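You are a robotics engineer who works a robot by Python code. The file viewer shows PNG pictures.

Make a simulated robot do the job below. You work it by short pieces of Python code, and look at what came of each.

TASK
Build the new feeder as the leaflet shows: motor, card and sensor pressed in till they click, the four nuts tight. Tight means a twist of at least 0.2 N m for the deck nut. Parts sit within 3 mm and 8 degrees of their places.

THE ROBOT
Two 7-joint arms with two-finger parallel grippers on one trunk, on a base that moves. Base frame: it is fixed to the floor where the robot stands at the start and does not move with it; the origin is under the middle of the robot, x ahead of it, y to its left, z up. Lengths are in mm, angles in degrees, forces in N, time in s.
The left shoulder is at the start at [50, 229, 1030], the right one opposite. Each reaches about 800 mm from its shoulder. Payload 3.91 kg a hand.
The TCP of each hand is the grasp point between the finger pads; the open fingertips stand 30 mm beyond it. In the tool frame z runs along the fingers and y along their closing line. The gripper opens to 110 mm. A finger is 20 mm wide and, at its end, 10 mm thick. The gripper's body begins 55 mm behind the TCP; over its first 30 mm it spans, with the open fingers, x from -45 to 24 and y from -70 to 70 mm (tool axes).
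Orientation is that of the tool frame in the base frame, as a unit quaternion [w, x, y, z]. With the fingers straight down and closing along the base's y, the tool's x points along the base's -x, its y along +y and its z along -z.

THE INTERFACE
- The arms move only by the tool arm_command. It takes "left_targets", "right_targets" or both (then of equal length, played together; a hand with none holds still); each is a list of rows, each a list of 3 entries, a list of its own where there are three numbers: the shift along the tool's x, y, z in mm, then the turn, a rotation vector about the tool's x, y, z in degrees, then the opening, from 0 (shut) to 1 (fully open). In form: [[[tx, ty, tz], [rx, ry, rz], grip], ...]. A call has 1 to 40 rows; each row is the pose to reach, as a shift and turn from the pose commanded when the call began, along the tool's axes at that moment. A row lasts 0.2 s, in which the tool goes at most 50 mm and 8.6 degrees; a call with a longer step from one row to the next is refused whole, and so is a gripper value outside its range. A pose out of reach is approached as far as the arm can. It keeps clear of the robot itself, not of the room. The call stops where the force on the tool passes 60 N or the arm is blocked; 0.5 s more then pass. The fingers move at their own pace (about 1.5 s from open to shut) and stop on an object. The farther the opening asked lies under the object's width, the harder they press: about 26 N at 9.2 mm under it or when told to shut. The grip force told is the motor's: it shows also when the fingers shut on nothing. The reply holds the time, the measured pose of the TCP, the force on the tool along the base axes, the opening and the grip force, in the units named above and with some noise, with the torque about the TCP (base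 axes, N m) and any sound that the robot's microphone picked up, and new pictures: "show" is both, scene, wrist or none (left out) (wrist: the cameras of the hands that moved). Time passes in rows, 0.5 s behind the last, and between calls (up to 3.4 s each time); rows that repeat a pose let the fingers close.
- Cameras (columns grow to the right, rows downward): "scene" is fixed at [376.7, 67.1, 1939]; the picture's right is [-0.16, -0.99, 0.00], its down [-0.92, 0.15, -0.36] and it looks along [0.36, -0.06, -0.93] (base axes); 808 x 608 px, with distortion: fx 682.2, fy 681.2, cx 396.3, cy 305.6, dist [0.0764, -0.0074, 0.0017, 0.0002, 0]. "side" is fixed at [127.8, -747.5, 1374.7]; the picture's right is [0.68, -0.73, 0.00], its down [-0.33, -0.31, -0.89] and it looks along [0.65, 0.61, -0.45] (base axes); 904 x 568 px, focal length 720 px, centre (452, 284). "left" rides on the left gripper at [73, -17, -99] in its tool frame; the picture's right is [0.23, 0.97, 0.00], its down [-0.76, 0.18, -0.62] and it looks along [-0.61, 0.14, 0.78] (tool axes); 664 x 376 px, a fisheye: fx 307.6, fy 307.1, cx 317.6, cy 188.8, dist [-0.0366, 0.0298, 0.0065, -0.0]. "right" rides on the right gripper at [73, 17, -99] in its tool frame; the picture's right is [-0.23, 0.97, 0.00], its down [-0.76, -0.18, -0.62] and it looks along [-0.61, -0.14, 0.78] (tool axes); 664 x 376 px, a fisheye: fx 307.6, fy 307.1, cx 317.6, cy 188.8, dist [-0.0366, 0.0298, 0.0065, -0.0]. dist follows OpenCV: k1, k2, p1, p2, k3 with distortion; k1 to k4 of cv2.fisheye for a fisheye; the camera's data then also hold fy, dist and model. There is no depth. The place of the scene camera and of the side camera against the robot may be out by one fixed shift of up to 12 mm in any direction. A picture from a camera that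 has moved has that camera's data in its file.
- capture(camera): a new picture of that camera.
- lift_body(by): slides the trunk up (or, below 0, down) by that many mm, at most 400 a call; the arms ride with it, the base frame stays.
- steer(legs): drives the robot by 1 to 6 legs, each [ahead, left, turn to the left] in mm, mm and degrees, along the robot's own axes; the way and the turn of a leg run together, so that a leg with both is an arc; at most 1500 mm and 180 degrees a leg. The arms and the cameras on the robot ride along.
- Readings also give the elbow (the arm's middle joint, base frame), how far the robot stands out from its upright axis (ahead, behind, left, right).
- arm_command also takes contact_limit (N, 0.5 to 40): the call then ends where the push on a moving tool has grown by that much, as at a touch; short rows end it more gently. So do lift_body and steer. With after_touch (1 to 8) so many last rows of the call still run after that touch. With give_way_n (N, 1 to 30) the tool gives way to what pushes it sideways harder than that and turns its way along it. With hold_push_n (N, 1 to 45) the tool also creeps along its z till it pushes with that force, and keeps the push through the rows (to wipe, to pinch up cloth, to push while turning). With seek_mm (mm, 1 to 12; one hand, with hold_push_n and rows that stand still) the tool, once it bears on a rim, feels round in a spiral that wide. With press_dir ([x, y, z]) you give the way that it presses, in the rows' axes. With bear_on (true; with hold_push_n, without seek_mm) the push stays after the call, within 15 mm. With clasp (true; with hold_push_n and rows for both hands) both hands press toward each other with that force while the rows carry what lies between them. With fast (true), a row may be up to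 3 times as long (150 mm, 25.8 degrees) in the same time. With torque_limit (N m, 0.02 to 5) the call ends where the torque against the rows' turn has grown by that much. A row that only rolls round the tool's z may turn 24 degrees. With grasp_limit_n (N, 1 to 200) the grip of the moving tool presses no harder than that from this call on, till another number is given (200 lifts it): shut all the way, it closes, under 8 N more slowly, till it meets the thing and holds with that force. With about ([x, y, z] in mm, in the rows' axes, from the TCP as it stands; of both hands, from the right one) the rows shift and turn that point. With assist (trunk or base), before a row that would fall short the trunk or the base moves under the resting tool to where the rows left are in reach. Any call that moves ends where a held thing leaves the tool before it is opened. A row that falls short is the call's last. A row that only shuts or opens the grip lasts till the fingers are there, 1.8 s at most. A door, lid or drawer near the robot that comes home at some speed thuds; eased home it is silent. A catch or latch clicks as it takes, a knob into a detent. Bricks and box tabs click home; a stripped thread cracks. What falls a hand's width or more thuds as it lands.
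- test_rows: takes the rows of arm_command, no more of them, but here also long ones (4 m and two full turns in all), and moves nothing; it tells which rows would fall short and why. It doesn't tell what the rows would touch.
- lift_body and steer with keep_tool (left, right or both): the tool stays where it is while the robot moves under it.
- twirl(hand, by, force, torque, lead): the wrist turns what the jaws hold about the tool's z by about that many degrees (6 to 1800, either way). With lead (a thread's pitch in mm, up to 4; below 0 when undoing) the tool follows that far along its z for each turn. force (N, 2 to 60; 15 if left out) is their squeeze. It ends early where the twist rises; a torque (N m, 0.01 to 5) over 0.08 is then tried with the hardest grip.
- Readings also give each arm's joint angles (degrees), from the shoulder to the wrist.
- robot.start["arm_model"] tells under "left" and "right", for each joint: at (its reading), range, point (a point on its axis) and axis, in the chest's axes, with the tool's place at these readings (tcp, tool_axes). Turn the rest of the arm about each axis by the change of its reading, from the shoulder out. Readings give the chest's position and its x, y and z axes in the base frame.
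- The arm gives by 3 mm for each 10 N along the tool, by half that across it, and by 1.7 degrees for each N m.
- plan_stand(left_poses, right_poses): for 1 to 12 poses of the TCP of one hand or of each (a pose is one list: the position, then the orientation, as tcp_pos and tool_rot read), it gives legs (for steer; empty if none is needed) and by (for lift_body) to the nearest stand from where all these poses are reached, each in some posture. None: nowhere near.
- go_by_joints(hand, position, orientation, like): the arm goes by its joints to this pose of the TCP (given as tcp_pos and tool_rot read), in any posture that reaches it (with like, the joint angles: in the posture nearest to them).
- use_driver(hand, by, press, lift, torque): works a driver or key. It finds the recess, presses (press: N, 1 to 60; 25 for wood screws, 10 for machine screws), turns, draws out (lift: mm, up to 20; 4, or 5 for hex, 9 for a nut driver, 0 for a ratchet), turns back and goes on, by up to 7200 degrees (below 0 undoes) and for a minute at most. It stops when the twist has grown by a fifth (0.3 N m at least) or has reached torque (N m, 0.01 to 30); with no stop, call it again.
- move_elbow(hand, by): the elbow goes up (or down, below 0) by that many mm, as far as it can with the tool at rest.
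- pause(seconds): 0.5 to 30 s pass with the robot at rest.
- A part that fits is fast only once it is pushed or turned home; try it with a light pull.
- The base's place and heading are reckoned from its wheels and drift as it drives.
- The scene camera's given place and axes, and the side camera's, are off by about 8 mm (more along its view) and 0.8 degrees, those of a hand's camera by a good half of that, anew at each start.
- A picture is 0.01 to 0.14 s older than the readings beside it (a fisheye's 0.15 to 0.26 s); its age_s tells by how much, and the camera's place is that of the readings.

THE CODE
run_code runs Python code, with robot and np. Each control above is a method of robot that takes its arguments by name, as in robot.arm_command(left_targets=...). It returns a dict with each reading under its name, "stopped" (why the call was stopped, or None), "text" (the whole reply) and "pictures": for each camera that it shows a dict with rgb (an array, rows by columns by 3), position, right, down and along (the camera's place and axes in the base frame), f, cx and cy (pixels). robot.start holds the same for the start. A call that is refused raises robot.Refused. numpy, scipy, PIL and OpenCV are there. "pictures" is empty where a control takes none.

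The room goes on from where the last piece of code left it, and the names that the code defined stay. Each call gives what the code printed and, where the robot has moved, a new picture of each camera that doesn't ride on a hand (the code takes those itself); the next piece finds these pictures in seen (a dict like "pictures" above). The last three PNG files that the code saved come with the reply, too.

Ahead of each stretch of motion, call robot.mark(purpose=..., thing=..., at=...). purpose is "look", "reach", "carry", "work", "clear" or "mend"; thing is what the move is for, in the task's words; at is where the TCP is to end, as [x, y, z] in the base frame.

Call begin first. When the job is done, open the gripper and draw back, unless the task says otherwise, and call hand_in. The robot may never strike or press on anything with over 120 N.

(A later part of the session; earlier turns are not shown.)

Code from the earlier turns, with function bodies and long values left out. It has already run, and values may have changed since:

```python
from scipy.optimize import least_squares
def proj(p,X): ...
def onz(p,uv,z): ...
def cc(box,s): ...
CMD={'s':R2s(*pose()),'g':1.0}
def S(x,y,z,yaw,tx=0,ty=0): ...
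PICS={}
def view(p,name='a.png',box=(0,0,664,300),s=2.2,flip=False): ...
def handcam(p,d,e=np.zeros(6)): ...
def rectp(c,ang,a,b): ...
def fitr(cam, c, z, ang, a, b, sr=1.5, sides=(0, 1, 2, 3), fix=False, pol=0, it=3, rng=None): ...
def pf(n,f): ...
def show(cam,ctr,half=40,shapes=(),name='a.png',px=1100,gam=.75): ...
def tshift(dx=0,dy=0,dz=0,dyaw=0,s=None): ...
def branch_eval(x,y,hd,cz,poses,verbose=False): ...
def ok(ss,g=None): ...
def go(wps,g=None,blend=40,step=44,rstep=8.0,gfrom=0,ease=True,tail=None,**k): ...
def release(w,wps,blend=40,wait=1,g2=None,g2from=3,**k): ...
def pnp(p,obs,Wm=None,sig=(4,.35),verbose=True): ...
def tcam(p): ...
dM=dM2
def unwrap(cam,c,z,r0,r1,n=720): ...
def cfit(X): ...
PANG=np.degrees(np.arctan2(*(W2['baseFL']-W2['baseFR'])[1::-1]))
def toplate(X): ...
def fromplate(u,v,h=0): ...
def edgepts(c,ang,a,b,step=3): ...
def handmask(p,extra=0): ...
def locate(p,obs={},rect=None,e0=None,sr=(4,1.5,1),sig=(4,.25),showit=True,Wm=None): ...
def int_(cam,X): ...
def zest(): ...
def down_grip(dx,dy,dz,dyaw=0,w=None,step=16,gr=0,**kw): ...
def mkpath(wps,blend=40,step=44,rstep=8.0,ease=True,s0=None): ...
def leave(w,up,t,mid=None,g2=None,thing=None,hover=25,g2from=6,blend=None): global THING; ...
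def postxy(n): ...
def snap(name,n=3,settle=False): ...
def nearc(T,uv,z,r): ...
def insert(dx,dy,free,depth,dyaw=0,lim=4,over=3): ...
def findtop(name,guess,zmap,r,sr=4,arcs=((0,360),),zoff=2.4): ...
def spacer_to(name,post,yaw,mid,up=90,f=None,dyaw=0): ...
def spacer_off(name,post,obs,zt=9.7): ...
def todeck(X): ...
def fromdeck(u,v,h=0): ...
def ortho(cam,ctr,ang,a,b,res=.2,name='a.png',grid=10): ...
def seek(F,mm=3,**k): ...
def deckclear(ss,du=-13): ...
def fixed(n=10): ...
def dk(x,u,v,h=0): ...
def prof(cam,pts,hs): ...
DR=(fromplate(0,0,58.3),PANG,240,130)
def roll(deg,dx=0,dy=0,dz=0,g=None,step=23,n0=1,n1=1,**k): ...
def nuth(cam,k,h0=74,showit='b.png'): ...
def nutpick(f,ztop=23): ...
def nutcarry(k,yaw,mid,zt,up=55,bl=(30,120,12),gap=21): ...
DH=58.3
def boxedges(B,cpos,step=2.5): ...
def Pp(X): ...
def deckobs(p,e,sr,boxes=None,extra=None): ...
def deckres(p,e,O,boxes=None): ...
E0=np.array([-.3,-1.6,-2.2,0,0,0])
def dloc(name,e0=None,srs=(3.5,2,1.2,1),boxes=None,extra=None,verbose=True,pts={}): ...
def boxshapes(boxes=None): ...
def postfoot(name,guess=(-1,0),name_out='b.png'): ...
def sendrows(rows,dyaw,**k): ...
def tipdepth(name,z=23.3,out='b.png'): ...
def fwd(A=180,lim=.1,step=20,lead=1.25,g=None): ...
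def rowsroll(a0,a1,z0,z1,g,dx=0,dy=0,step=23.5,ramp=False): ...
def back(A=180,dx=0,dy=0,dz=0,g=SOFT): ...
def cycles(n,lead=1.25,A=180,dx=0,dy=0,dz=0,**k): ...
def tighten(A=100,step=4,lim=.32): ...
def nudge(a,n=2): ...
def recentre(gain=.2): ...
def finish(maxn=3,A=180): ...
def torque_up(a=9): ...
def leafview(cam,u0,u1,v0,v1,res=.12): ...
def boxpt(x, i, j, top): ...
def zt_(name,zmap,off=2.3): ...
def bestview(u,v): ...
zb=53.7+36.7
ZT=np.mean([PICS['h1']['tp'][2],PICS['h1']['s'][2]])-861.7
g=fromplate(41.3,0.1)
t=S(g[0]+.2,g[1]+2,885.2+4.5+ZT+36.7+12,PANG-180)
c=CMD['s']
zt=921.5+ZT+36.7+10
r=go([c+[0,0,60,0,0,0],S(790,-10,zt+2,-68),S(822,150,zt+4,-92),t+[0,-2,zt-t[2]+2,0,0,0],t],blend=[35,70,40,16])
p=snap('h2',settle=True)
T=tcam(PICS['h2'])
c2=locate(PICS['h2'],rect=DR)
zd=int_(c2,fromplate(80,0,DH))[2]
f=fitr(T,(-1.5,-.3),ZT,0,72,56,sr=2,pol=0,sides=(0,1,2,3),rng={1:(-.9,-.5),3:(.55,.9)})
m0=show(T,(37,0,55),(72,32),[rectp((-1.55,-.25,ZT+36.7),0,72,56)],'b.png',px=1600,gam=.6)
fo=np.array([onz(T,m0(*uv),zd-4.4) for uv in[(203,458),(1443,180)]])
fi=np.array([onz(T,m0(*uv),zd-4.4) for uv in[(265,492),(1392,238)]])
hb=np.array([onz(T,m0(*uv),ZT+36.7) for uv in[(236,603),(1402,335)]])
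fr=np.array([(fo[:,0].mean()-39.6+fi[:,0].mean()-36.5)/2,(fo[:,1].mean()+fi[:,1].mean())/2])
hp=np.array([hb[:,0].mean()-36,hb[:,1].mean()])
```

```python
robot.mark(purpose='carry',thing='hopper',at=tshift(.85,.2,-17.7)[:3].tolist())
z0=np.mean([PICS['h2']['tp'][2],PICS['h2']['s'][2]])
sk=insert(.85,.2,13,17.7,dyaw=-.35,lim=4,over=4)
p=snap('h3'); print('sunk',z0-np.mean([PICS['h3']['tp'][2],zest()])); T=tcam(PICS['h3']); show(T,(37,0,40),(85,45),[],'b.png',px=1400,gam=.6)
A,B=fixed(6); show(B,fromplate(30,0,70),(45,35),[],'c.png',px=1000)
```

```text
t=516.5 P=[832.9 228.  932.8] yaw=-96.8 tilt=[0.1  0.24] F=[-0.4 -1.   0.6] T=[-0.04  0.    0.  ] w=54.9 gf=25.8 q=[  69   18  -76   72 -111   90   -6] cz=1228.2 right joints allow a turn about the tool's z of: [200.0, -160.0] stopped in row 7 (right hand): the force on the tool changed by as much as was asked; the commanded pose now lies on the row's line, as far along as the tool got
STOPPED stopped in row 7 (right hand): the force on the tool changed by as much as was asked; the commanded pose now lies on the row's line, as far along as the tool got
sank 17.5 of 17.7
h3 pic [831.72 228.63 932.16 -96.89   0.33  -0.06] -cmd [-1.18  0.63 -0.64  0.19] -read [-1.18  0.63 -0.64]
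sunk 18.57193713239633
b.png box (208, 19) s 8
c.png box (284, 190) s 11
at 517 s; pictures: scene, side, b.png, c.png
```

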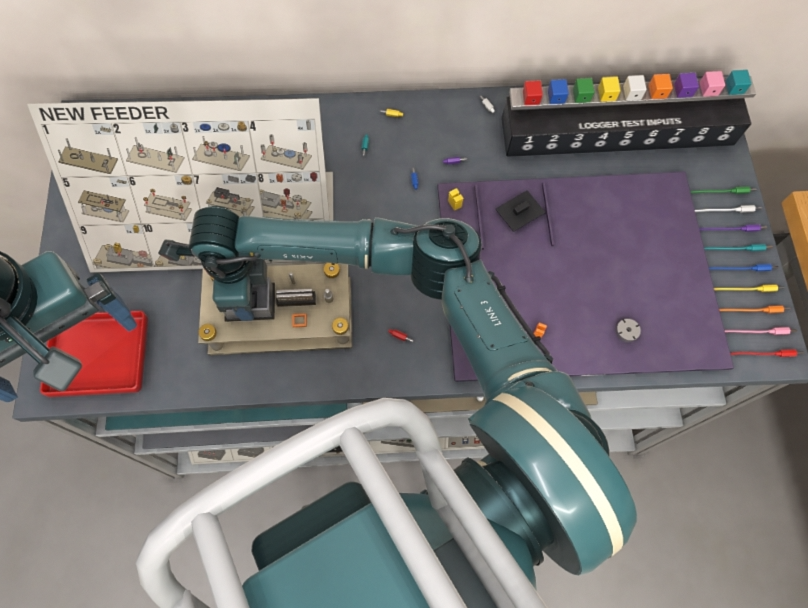

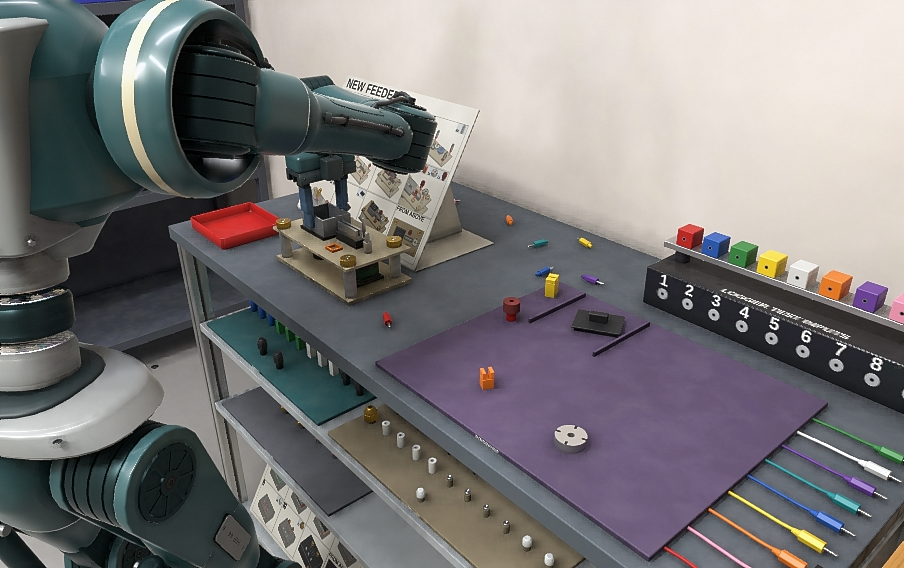

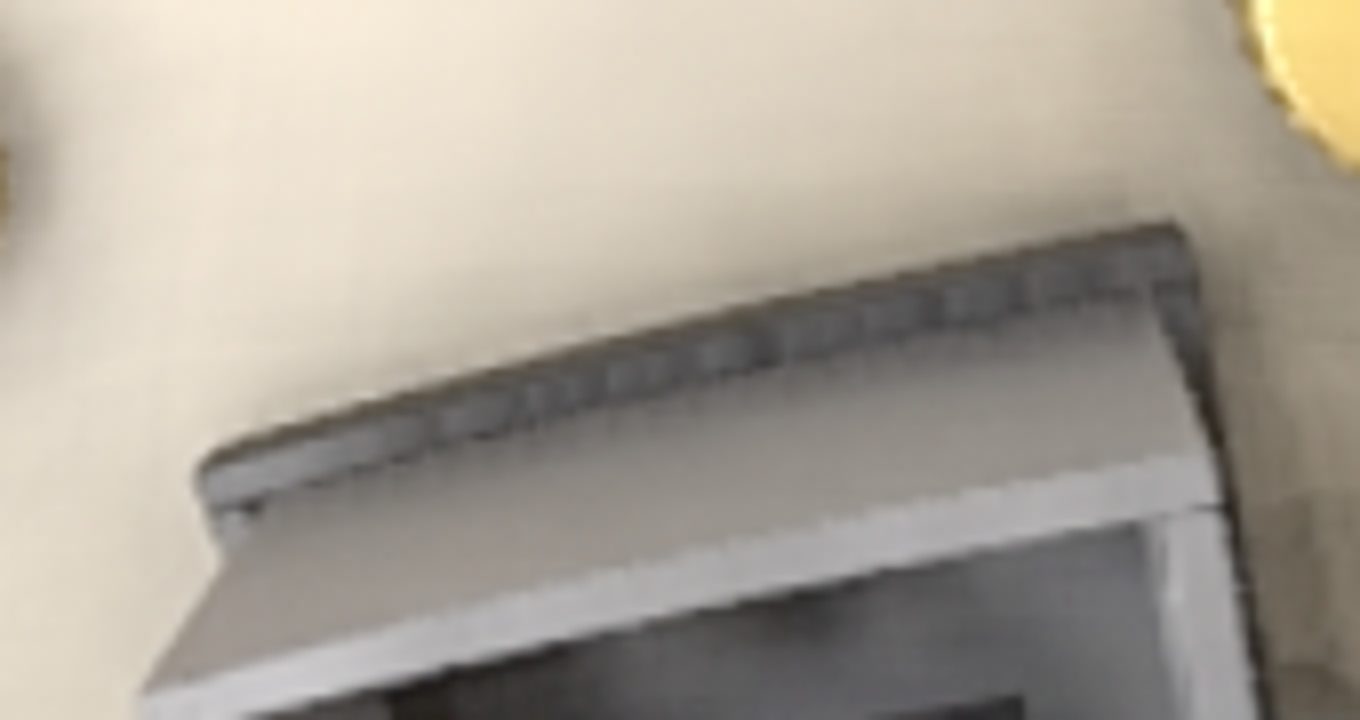

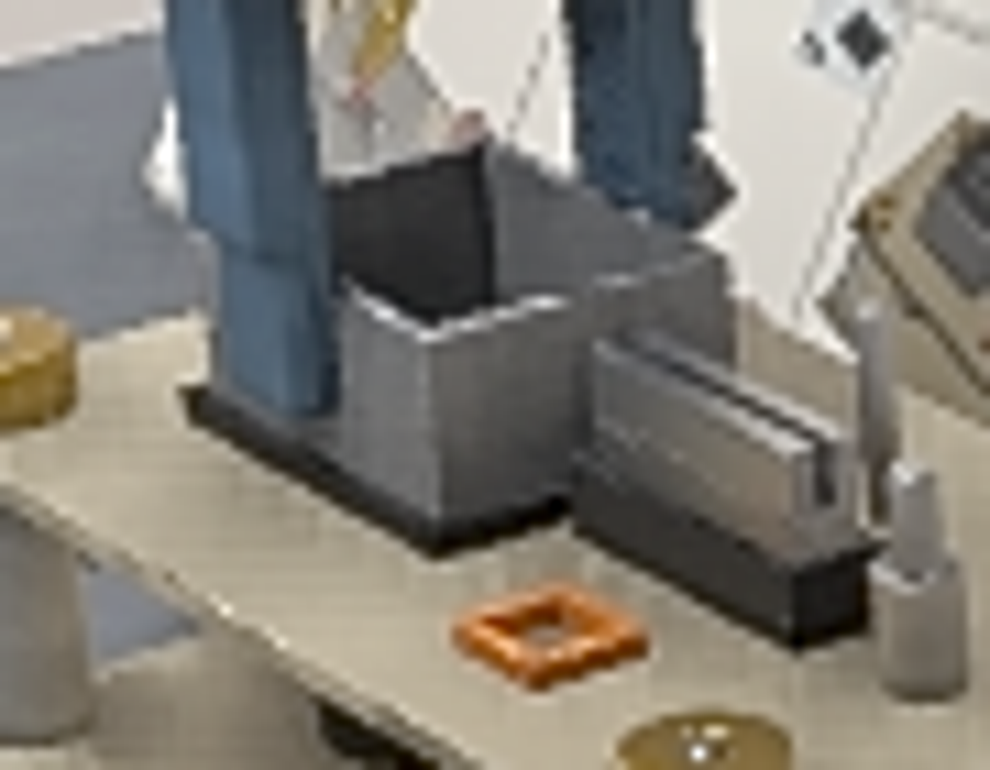

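```python
A,B=fixed(10); sc_=np.array([736,-233,838])
cl=handcam(PICS['n2a'],dM,E0); cl2=handcam(PICS['n1a'],dM,E0)
m1=show(B,sc_,(16,16),[],'a.png',px=800); m2=show(cl,sc_,(32,32),[],'b.png',px=900,gam=1.2); m3=show(cl2,sc_,(26,26),[],'c.png',px=800,gam=1.2)
```

```text
a.png box (473, 353) s 25
b.png box (358, -7) s 14
c.png box (164, 172) s 15
at 517 s; pictures: a.png, b.png, c.png
```

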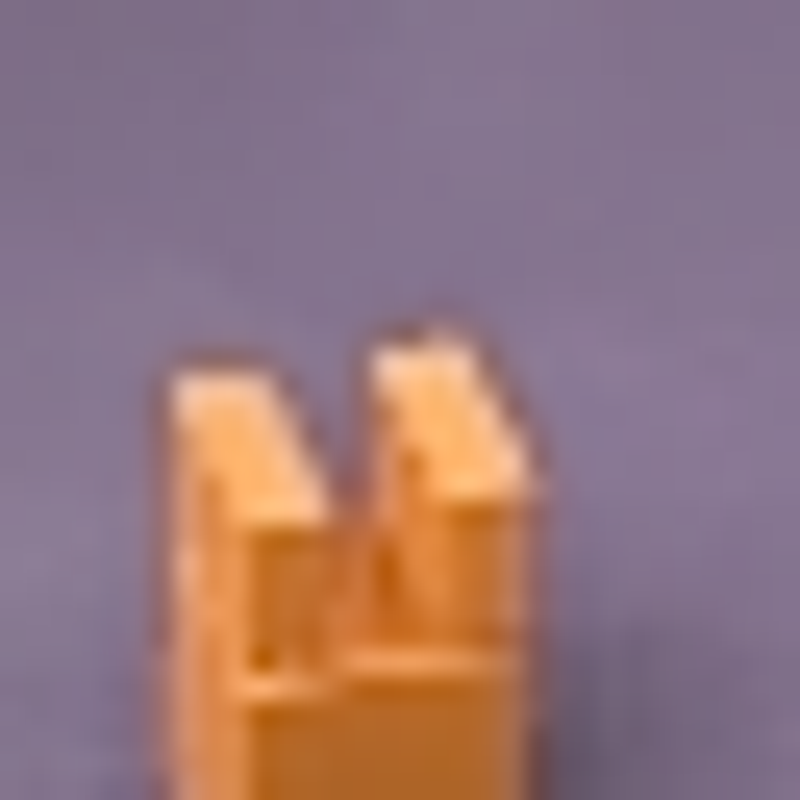

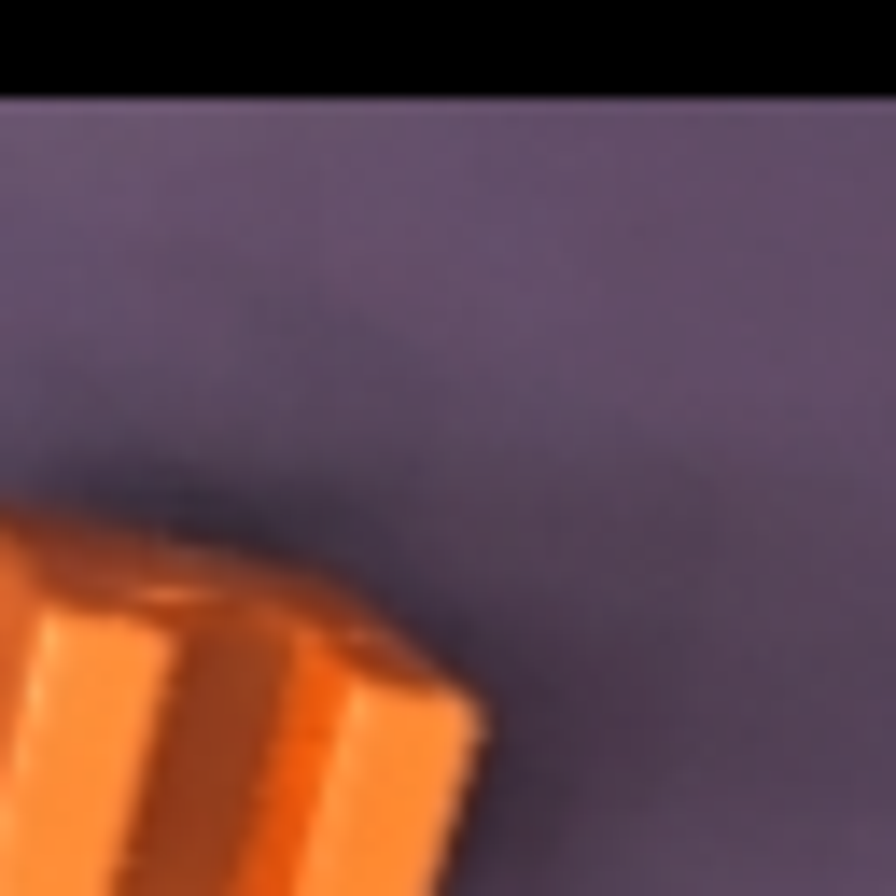

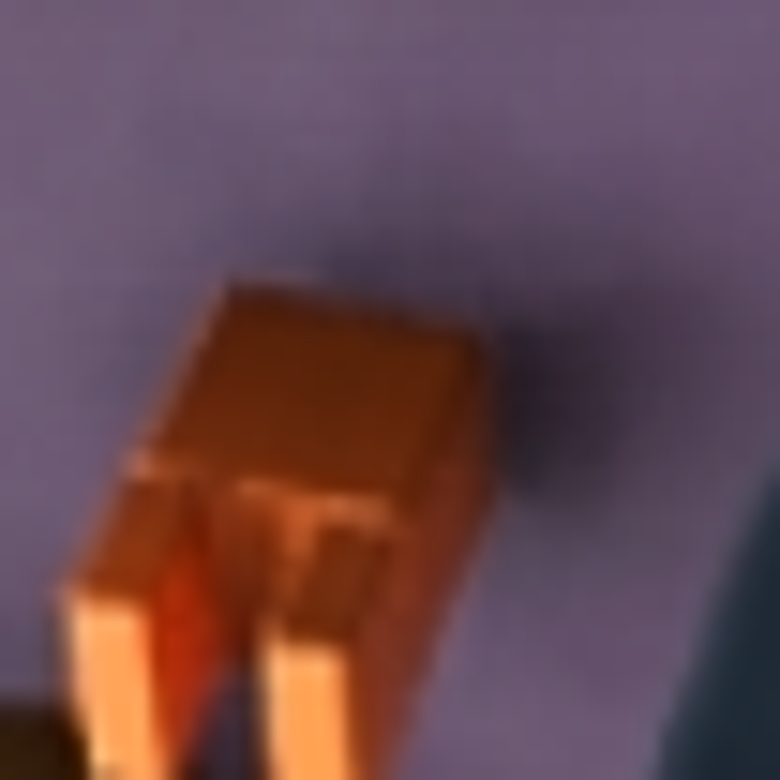

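```python
sc_=np.array([722,-240,838])
m1=show(B,sc_,(16,16),[],'a.png',px=800); m2=show(cl,sc_,(32,32),[],'b.png',px=900,gam=1.2)
```

```text
a.png box (470, 360) s 25
b.png box (338, 13) s 14
at 517 s; pictures: a.png, b.png
```

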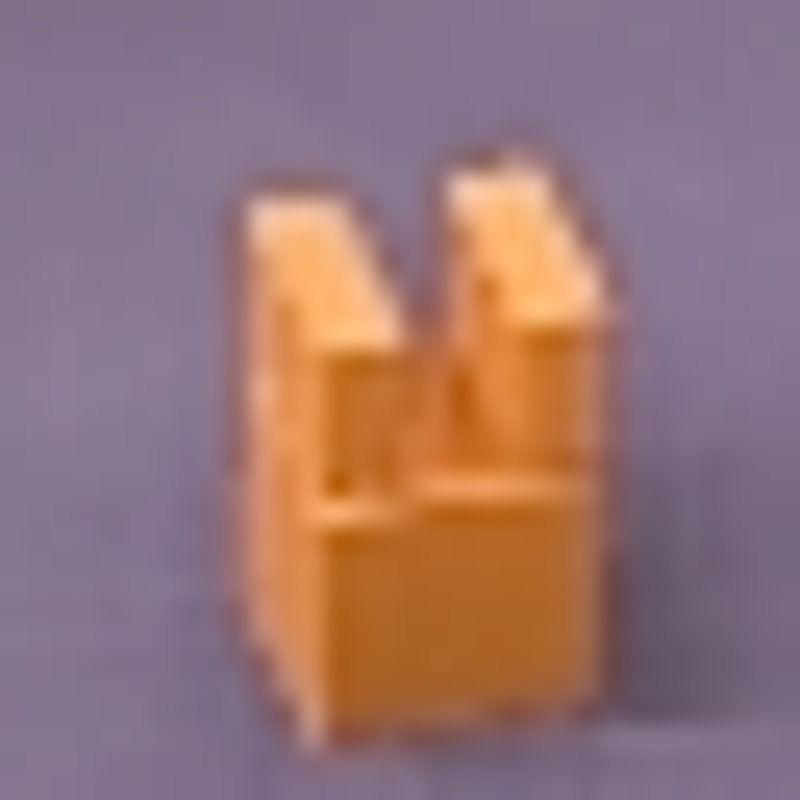

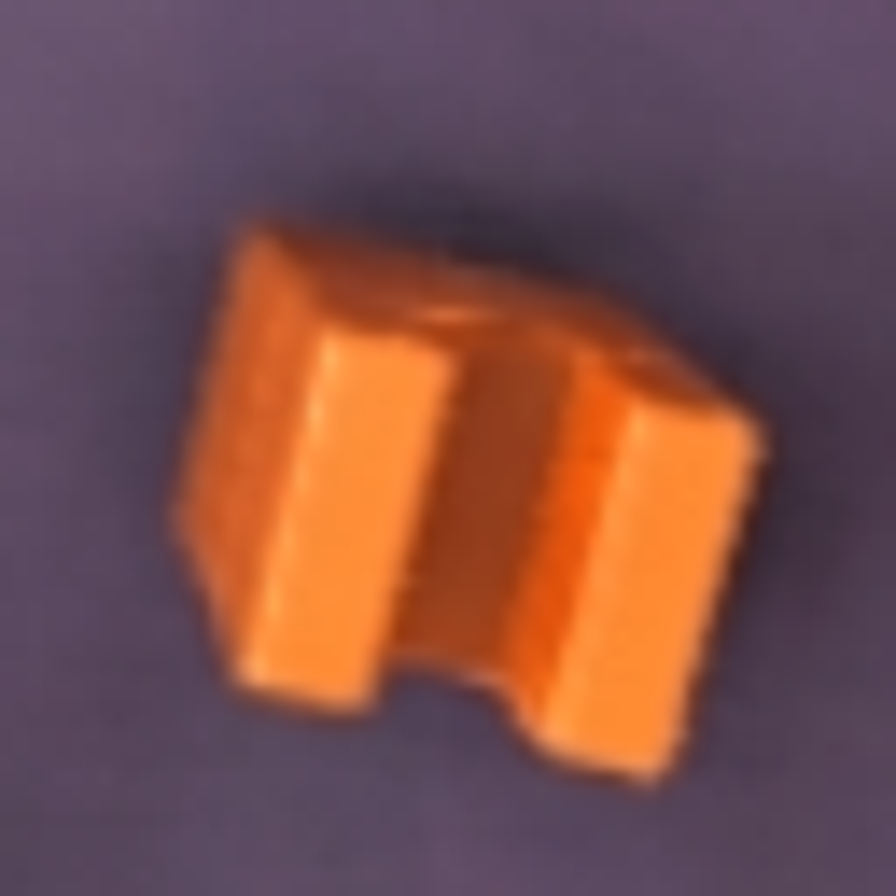

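```python
obs=[(B,m1(318,355),(-1,-1,1)),(B,m1(612,322),(1,-1,1)),(B,m1(243,197),(-1,1,1)),(B,m1(540,160),(1,1,1)),(B,m1(312,755),(-1,-1,0)),(B,m1(600,715),(1,-1,0))]
obs2=[(m2(322,318),(-1,1,1)),(m2(772,425),(1,1,1)),(m2(662,787),(1,-1,1)),(m2(232,685),(-1,-1,1)),(m2(255,220),(-1,1,0)),(m2(168,520),(-1,-1,0))]
s=least_squares(lambda x:np.concatenate([proj(c_,boxpt(x,*ij))-uv for c_,uv,ij in obs]+[proj(cl,boxpt(x,*ij)+[x[6],x[7],0])-uv for uv,ij in obs2]+[x[6:]/3]),[722,-240,-35,16,14,848,0,0]); print(s.x,np.round(s.fun,1)); SEN=s.x
assert np.abs(s.fun).max()<1.5
t=S(SEN[0]-SEN[6]*0+.5,SEN[1]+2.5,SEN[5]+2.3+55,SEN[2]); print(t)
c=CMD['s']; THING='hopper'; robot.mark(purpose='clear',thing='hopper',at=(c[:3]+[0,0,42]).tolist())
wp=[c+[0,0,42,0,0,0],S(800,30,974,-75),S(745,-170,935,-45),t+[0,0,18,0,0,0],t]; bl=[14,90,50,18]; ok(mkpath(wp,bl))
THING='sensor'; robot.mark(purpose='reach',thing=THING,at=t[:3].tolist())
r=release(66,wp,blend=bl,g2=28,g2from=5)
p=snap('e0',settle=True); view(p,'a.png')
T=tcam(PICS['e0']); f=fitr(T,(0,0),zt_('e0',SEN[5]),0,16,14,sr=2.5,rng={1:(-.9,.9),3:(-.9,.9)}); pf('sensor',f); show(T,f['c'],(35,35),[f],'b.png',px=900)
```

```text
[ 721.5  -241.41  -34.13   16.12   14.02  848.11    0.19   -0.09] [-0.1 -0.1  0.  -0.5  0.1  0.4 -0.   0.2 -0.1  0.   0.2 -0.1  0.4 -0.1 -0.3  0.4  0.1 -0.1  0.  -0.2 -0.4 -0.6  0.1  0.5  0.1 -0. ]
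[ 722.   -238.91  905.41  -34.13    0.      0.  ]
t=520.6 P=[ 723.2 -238.8  904.2] yaw=-34.1 tilt=[0. 0.] F=[ 0.5  0.9 -0.2] T=[ 0.   -0.03 -0.02] w=28.0 gf=0.1 q=[  46  106  -84  124 -103   54  -96] cz=1228.3 right joints allow a turn about the tool's z of: [270.0, -70.0]
e0 pic [ 722.49 -237.64  902.85  -34.08    0.13   -0.08] -cmd [ 0.49  1.27 -2.56  0.05] -read [-0.71  1.36 -1.15]
sensor [ 1.51 -0.56 53.81] ang=1.49 a=14.45 b=16.15 mad=0.12
b.png box (275, 81) s 12
at 521 s; pictures: scene, side, a.png, b.png
```

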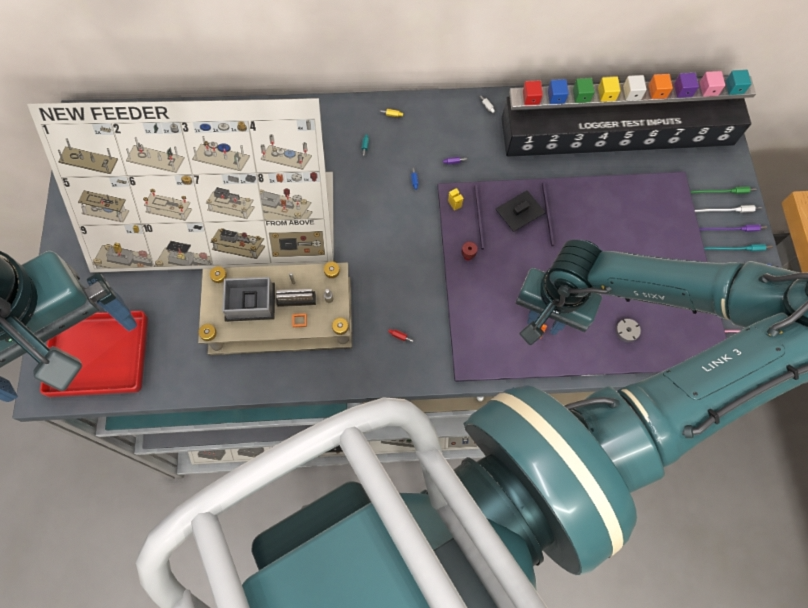

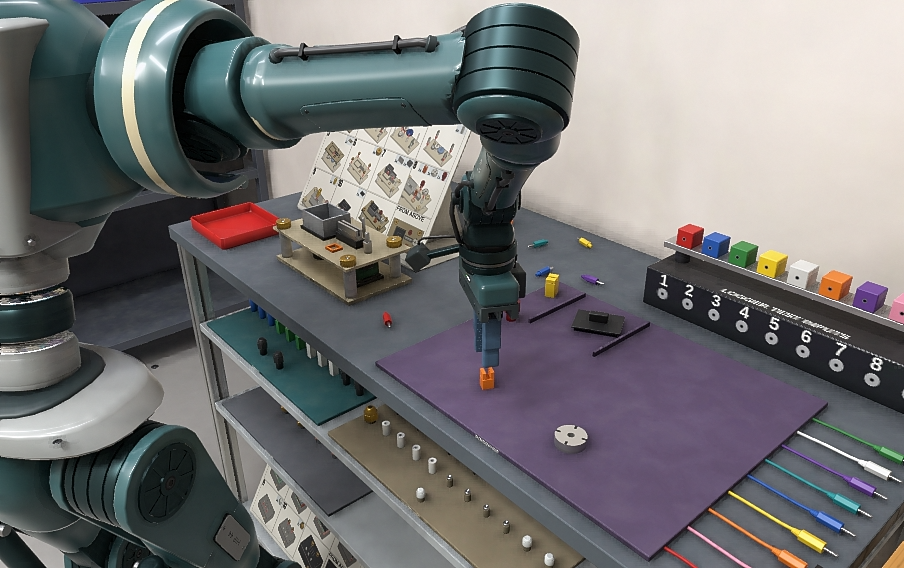

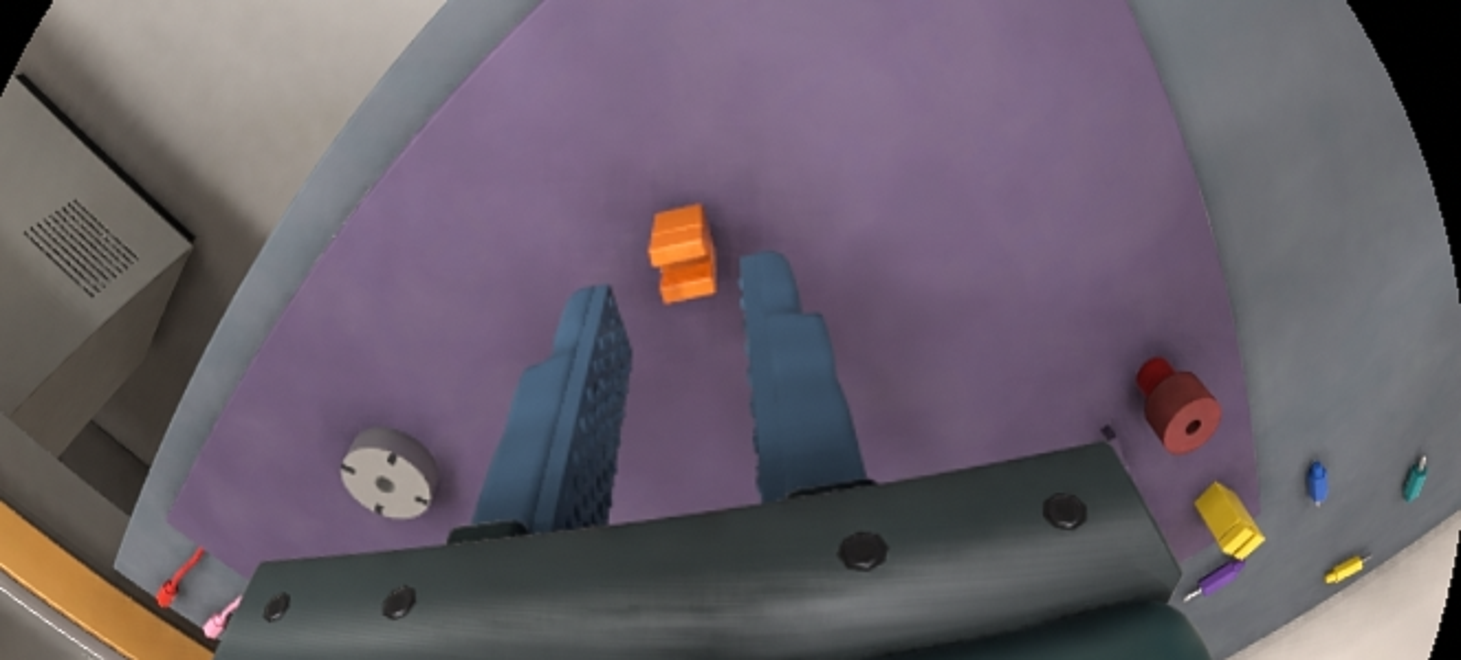

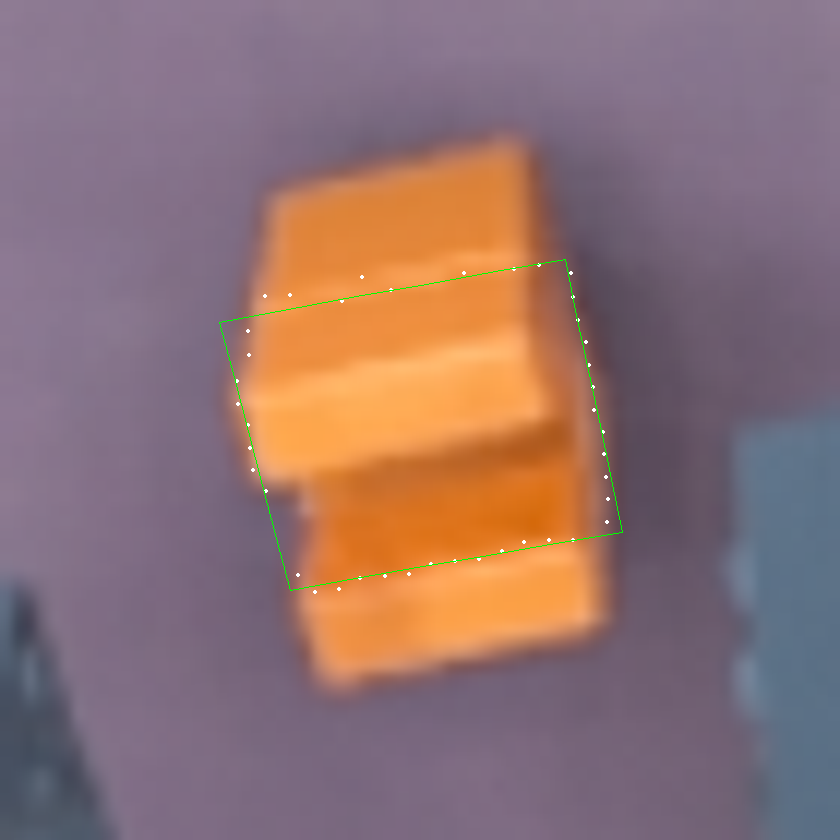

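```python
m0=cc((275,81),12); z=53.3
Q=np.array([onz(T,m0(*uv),z) for uv in[(238,402),(525,335),(610,628),(322,693)]]); print(Q,Q.mean(0)); print([onz(T,m0(*uv),z+25.5) for uv in[(272,190),(528,135)]])
d=Q.mean(0)[:2]-[-1,-.45]; assert np.linalg.norm(d)<5
r=down_grip(d[0],d[1],z-15.5,w=24)
assert 10<r['right_grip_width']<16
p=snap('e1'); ZT=np.mean([PICS['e1']['tp'][2],PICS['e1']['s'][2]])-850.4; print('ZT',ZT)
g=fromplate(-39.1,36.3); t=S(g[0]+.2,g[1]+2,885.2+4.5+ZT+25.5+22,PANG-180); c=CMD['s']
robot.mark(purpose='carry',thing='sensor',at=t[:3].tolist())
r=go([c+[0,0,55,0,0,0],S(760,-30,966,-70),t+[-4,-6,20,0,0,0],t],blend=[35,90,18])
p=snap('e2',settle=True); view(p,'a.png')
T=tcam(PICS['e2']); m0=show(T,(0,0,45),(42,48),[],'b.png',px=1100,gam=.9)
```

```text
[[  5.01  -8.58  53.3 ]
 [  5.41   5.14  53.3 ]
 [-10.61   5.72  53.3 ]
 [-11.11  -8.64  53.3 ]] [-2.82 -1.59 53.3 ]
[array([ 5.56, -8.54, 78.8 ]), array([ 5.63,  5.21, 78.8 ])]
t=523.0 P=[ 724.2 -240.3  866.4] yaw=-34.1 tilt=[ 0.11 -0.03] F=[-0.1  0.4  1.4] T=[-0.01  0.02  0.02] w=13.7 gf=25.6 q=[  43  101  -87  120 -107   49  -94] cz=1228.3 right joints allow a turn about the tool's z of: [270.0, -70.0]
e1 pic [ 724.67 -241.04  865.8   -34.12    0.03   -0.04] -cmd [ 1.81 -0.17 -1.81  0.01] -read [ 0.47 -0.74 -0.6 ]
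ZT 15.699379538094377
t=526.1 P=[788.  152.9 954. ] yaw=-96.5 tilt=[-0.13  0.49] F=[0.6 0.1 0.1] T=[-0.01  0.02  0.03] w=13.6 gf=25.5 q=[  66   34  -74   98 -109   94    3] cz=1226.8 right joints allow a turn about the tool's z of: [180.0, -170.0]
e2 pic [787.2  153.57 953.57 -96.43   0.59  -0.01] -cmd [0.32 0.46 0.67 0.3 ] -read [-0.8   0.87 -0.53]
b.png box (269, 77) s 11
at 527 s; pictures: scene, side, a.png, b.png
```

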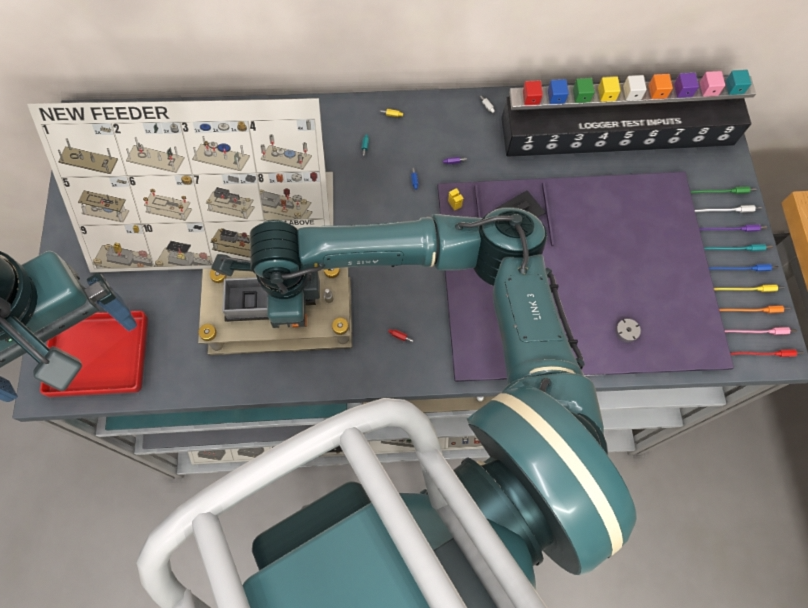

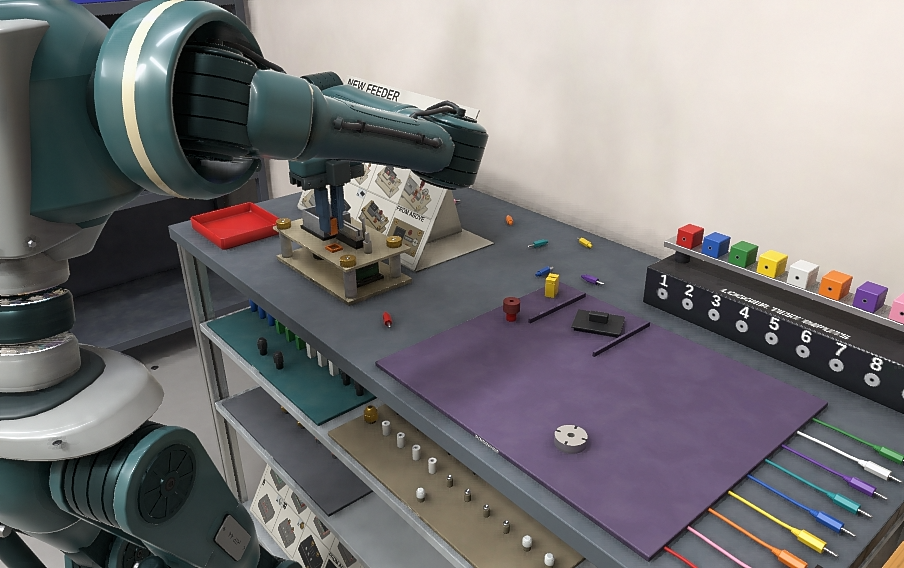

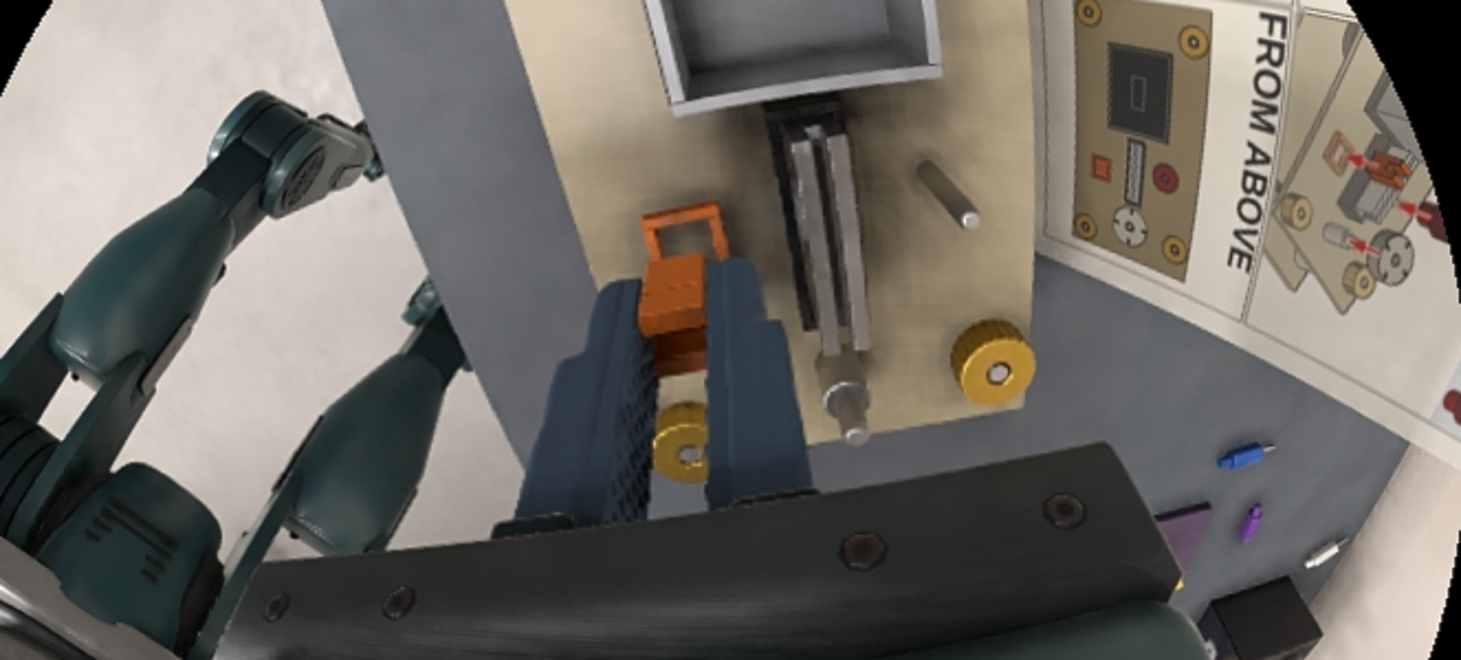

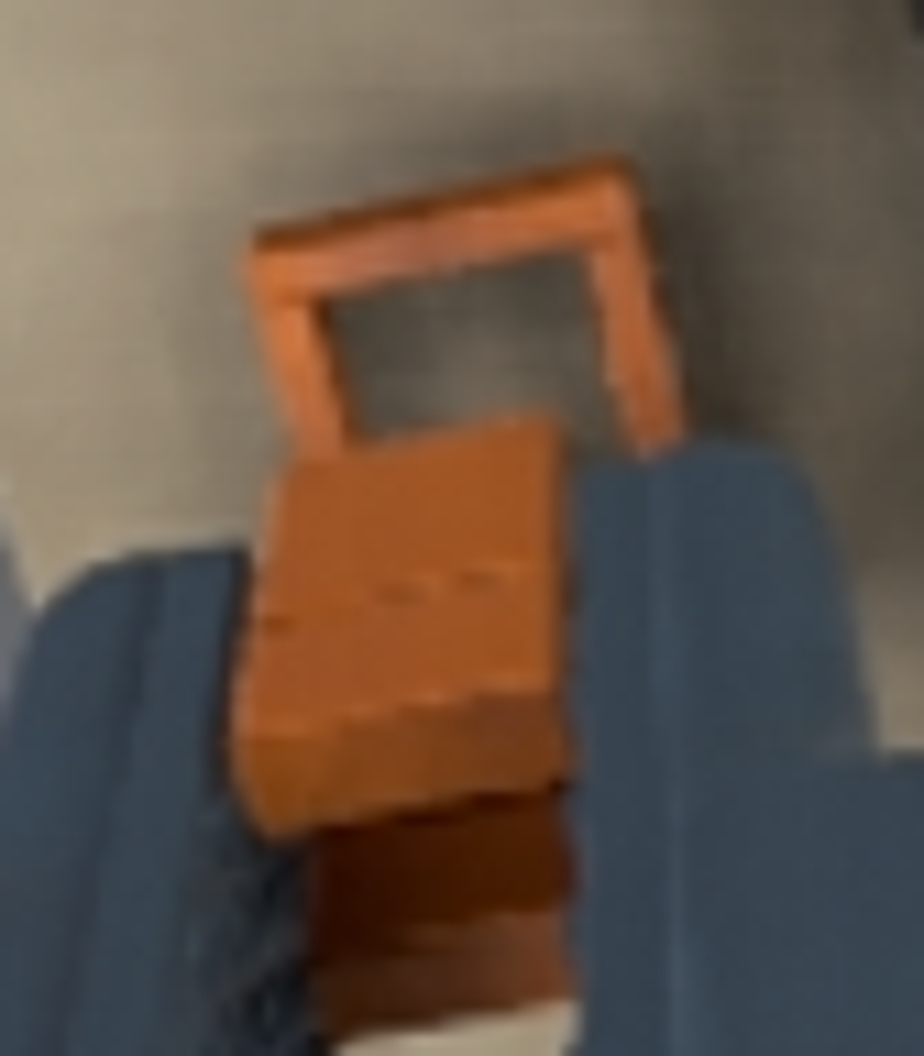

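```python
c2=locate(PICS['e2'],rect=DR); zd=int_(c2,fromplate(-30,36,DH))[2]; print('deck z',zd,int_(c2,fromplate(-39.1,36.3,DH+4)))
print('foot',[onz(T,m0(*uv),zd) for uv in[(252,232),(618,152)]])
for h in (3.3,4.4):
    print(h,'outer',[onz(T,m0(*uv),zd-h) for uv in[(245,255),(630,174)]],'inner',[onz(T,m0(*uv),zd-h) for uv in[(305,300),(582,246)]])
print('bottom',[onz(T,m0(*uv),ZT+25.5) for uv in[(278,468),(558,412)]])
print('top',[onz(T,m0(*uv),ZT) for uv in[(232,745),(562,680),(335,1048)]])
# frame size from an earlier full view
T2=tcam(PICS['r2']); mm=show(T2,int_(locate(PICS['r2'],rect=DR),fromplate(-39.1,36.3,DH+2)),(28,28),[],'a.png',px=900)
```

```text
e [ 0.14 -2.95 -1.72  0.19  0.09 -0.17] +- [0.35 0.64 0.26 0.19 0.22 0.09] edges 83 mad 0.08 pts []
tool in map [787.34 150.62 951.86 -96.59   0.77   0.07]
deck z 69.11640399036831 [-0.45 -0.53 65.  ]
foot [array([  9.18, -10.5 ,  69.12]), array([ 9.36,  9.82, 69.12])]
3.3 outer [array([  9.19, -10.61,  65.82]), array([ 9.21, 10.38, 65.82])] inner [array([ 5.85, -8.15, 65.82]), array([ 5.66,  7.02, 65.82])]
4.4 outer [array([  9.6 , -10.4 ,  64.72]), array([ 9.63, 10.46, 64.72])] inner [array([ 6.29, -7.96, 64.72]), array([ 6.1 ,  7.11, 64.72])]
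bottom [array([ 7.54, -7.3 , 41.2 ]), array([ 7.48,  6.19, 41.2 ])]
top [array([ 7.4 , -7.34, 15.7 ]), array([ 7.43,  6.41, 15.7 ]), array([-8.31, -7.11, 15.7 ])]
e [ 0.39 -2.77 -1.51 -0.01 -0.09 -0.04] +- [0.31 0.42 0.13 0.13 0.19 0.05] edges 98 mad 0.08 pts []
tool in map [822.96 151.03 960.67 -96.61   0.5   -0.07]
a.png box (232, 94) s 16
at 527 s; pictures: a.png
```

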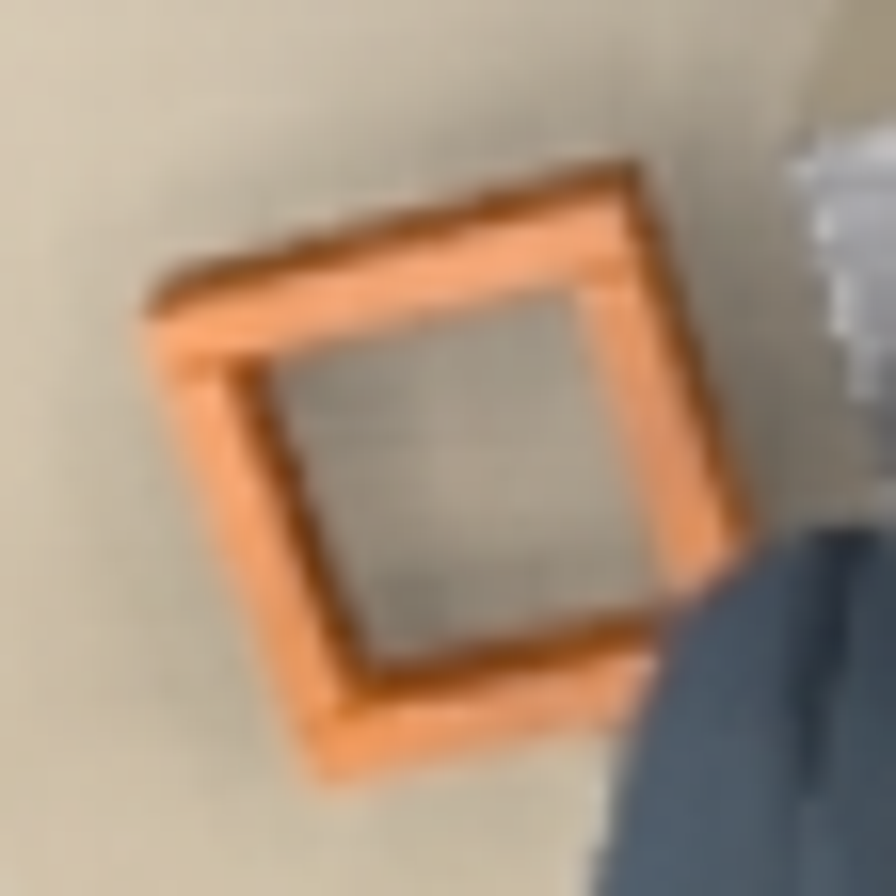

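```python
robot.mark(purpose='carry',thing='sensor',at=tshift(-1.55,.2,-27.9)[:3].tolist())
z0=np.mean([PICS['e2']['tp'][2],PICS['e2']['s'][2]])
sk=insert(-1.55,.2,23.2,27.9,lim=4,over=3)
p=snap('e3'); print('sunk',z0-np.mean([PICS['e3']['tp'][2],zest()])); T=tcam(PICS['e3']); m0=show(T,(3,0,35),(36,36),[],'b.png',px=900,gam=.7)
A,B=fixed(8); show(B,fromplate(-39,36,68),(20,18),[],'c.png',px=900)
```

```text
t=528.9 P=[786.  152.  925.3] yaw=-96.5 tilt=[-0.07  0.25] F=[-0.3 -1.1 -0.6] T=[-0.13 -0.02  0.01] w=13.6 gf=25.5 q=[  64   34  -76   97 -111   92    2] cz=1226.7 right joints allow a turn about the tool's z of: [180.0, -170.0] heard: snap stopped in row 8 (right hand): the force on the tool changed by as much as was asked; the commanded pose now lies on the row's line, as far along as the tool got
STOPPED stopped in row 8 (right hand): the force on the tool changed by as much as was asked; the commanded pose now lies on the row's line, as far along as the tool got
sank 27.6 of 27.9
e3 pic [786.27 151.43 924.97 -96.44   0.27  -0.  ] -cmd [ 0.27 -0.57 -0.33  0.29] -read [ 0.27 -0.57 -0.33]
sunk 28.701391880057372
b.png box (273, 93) s 12
c.png box (313, 226) s 22
at 529 s; pictures: scene, side, b.png, c.png
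```

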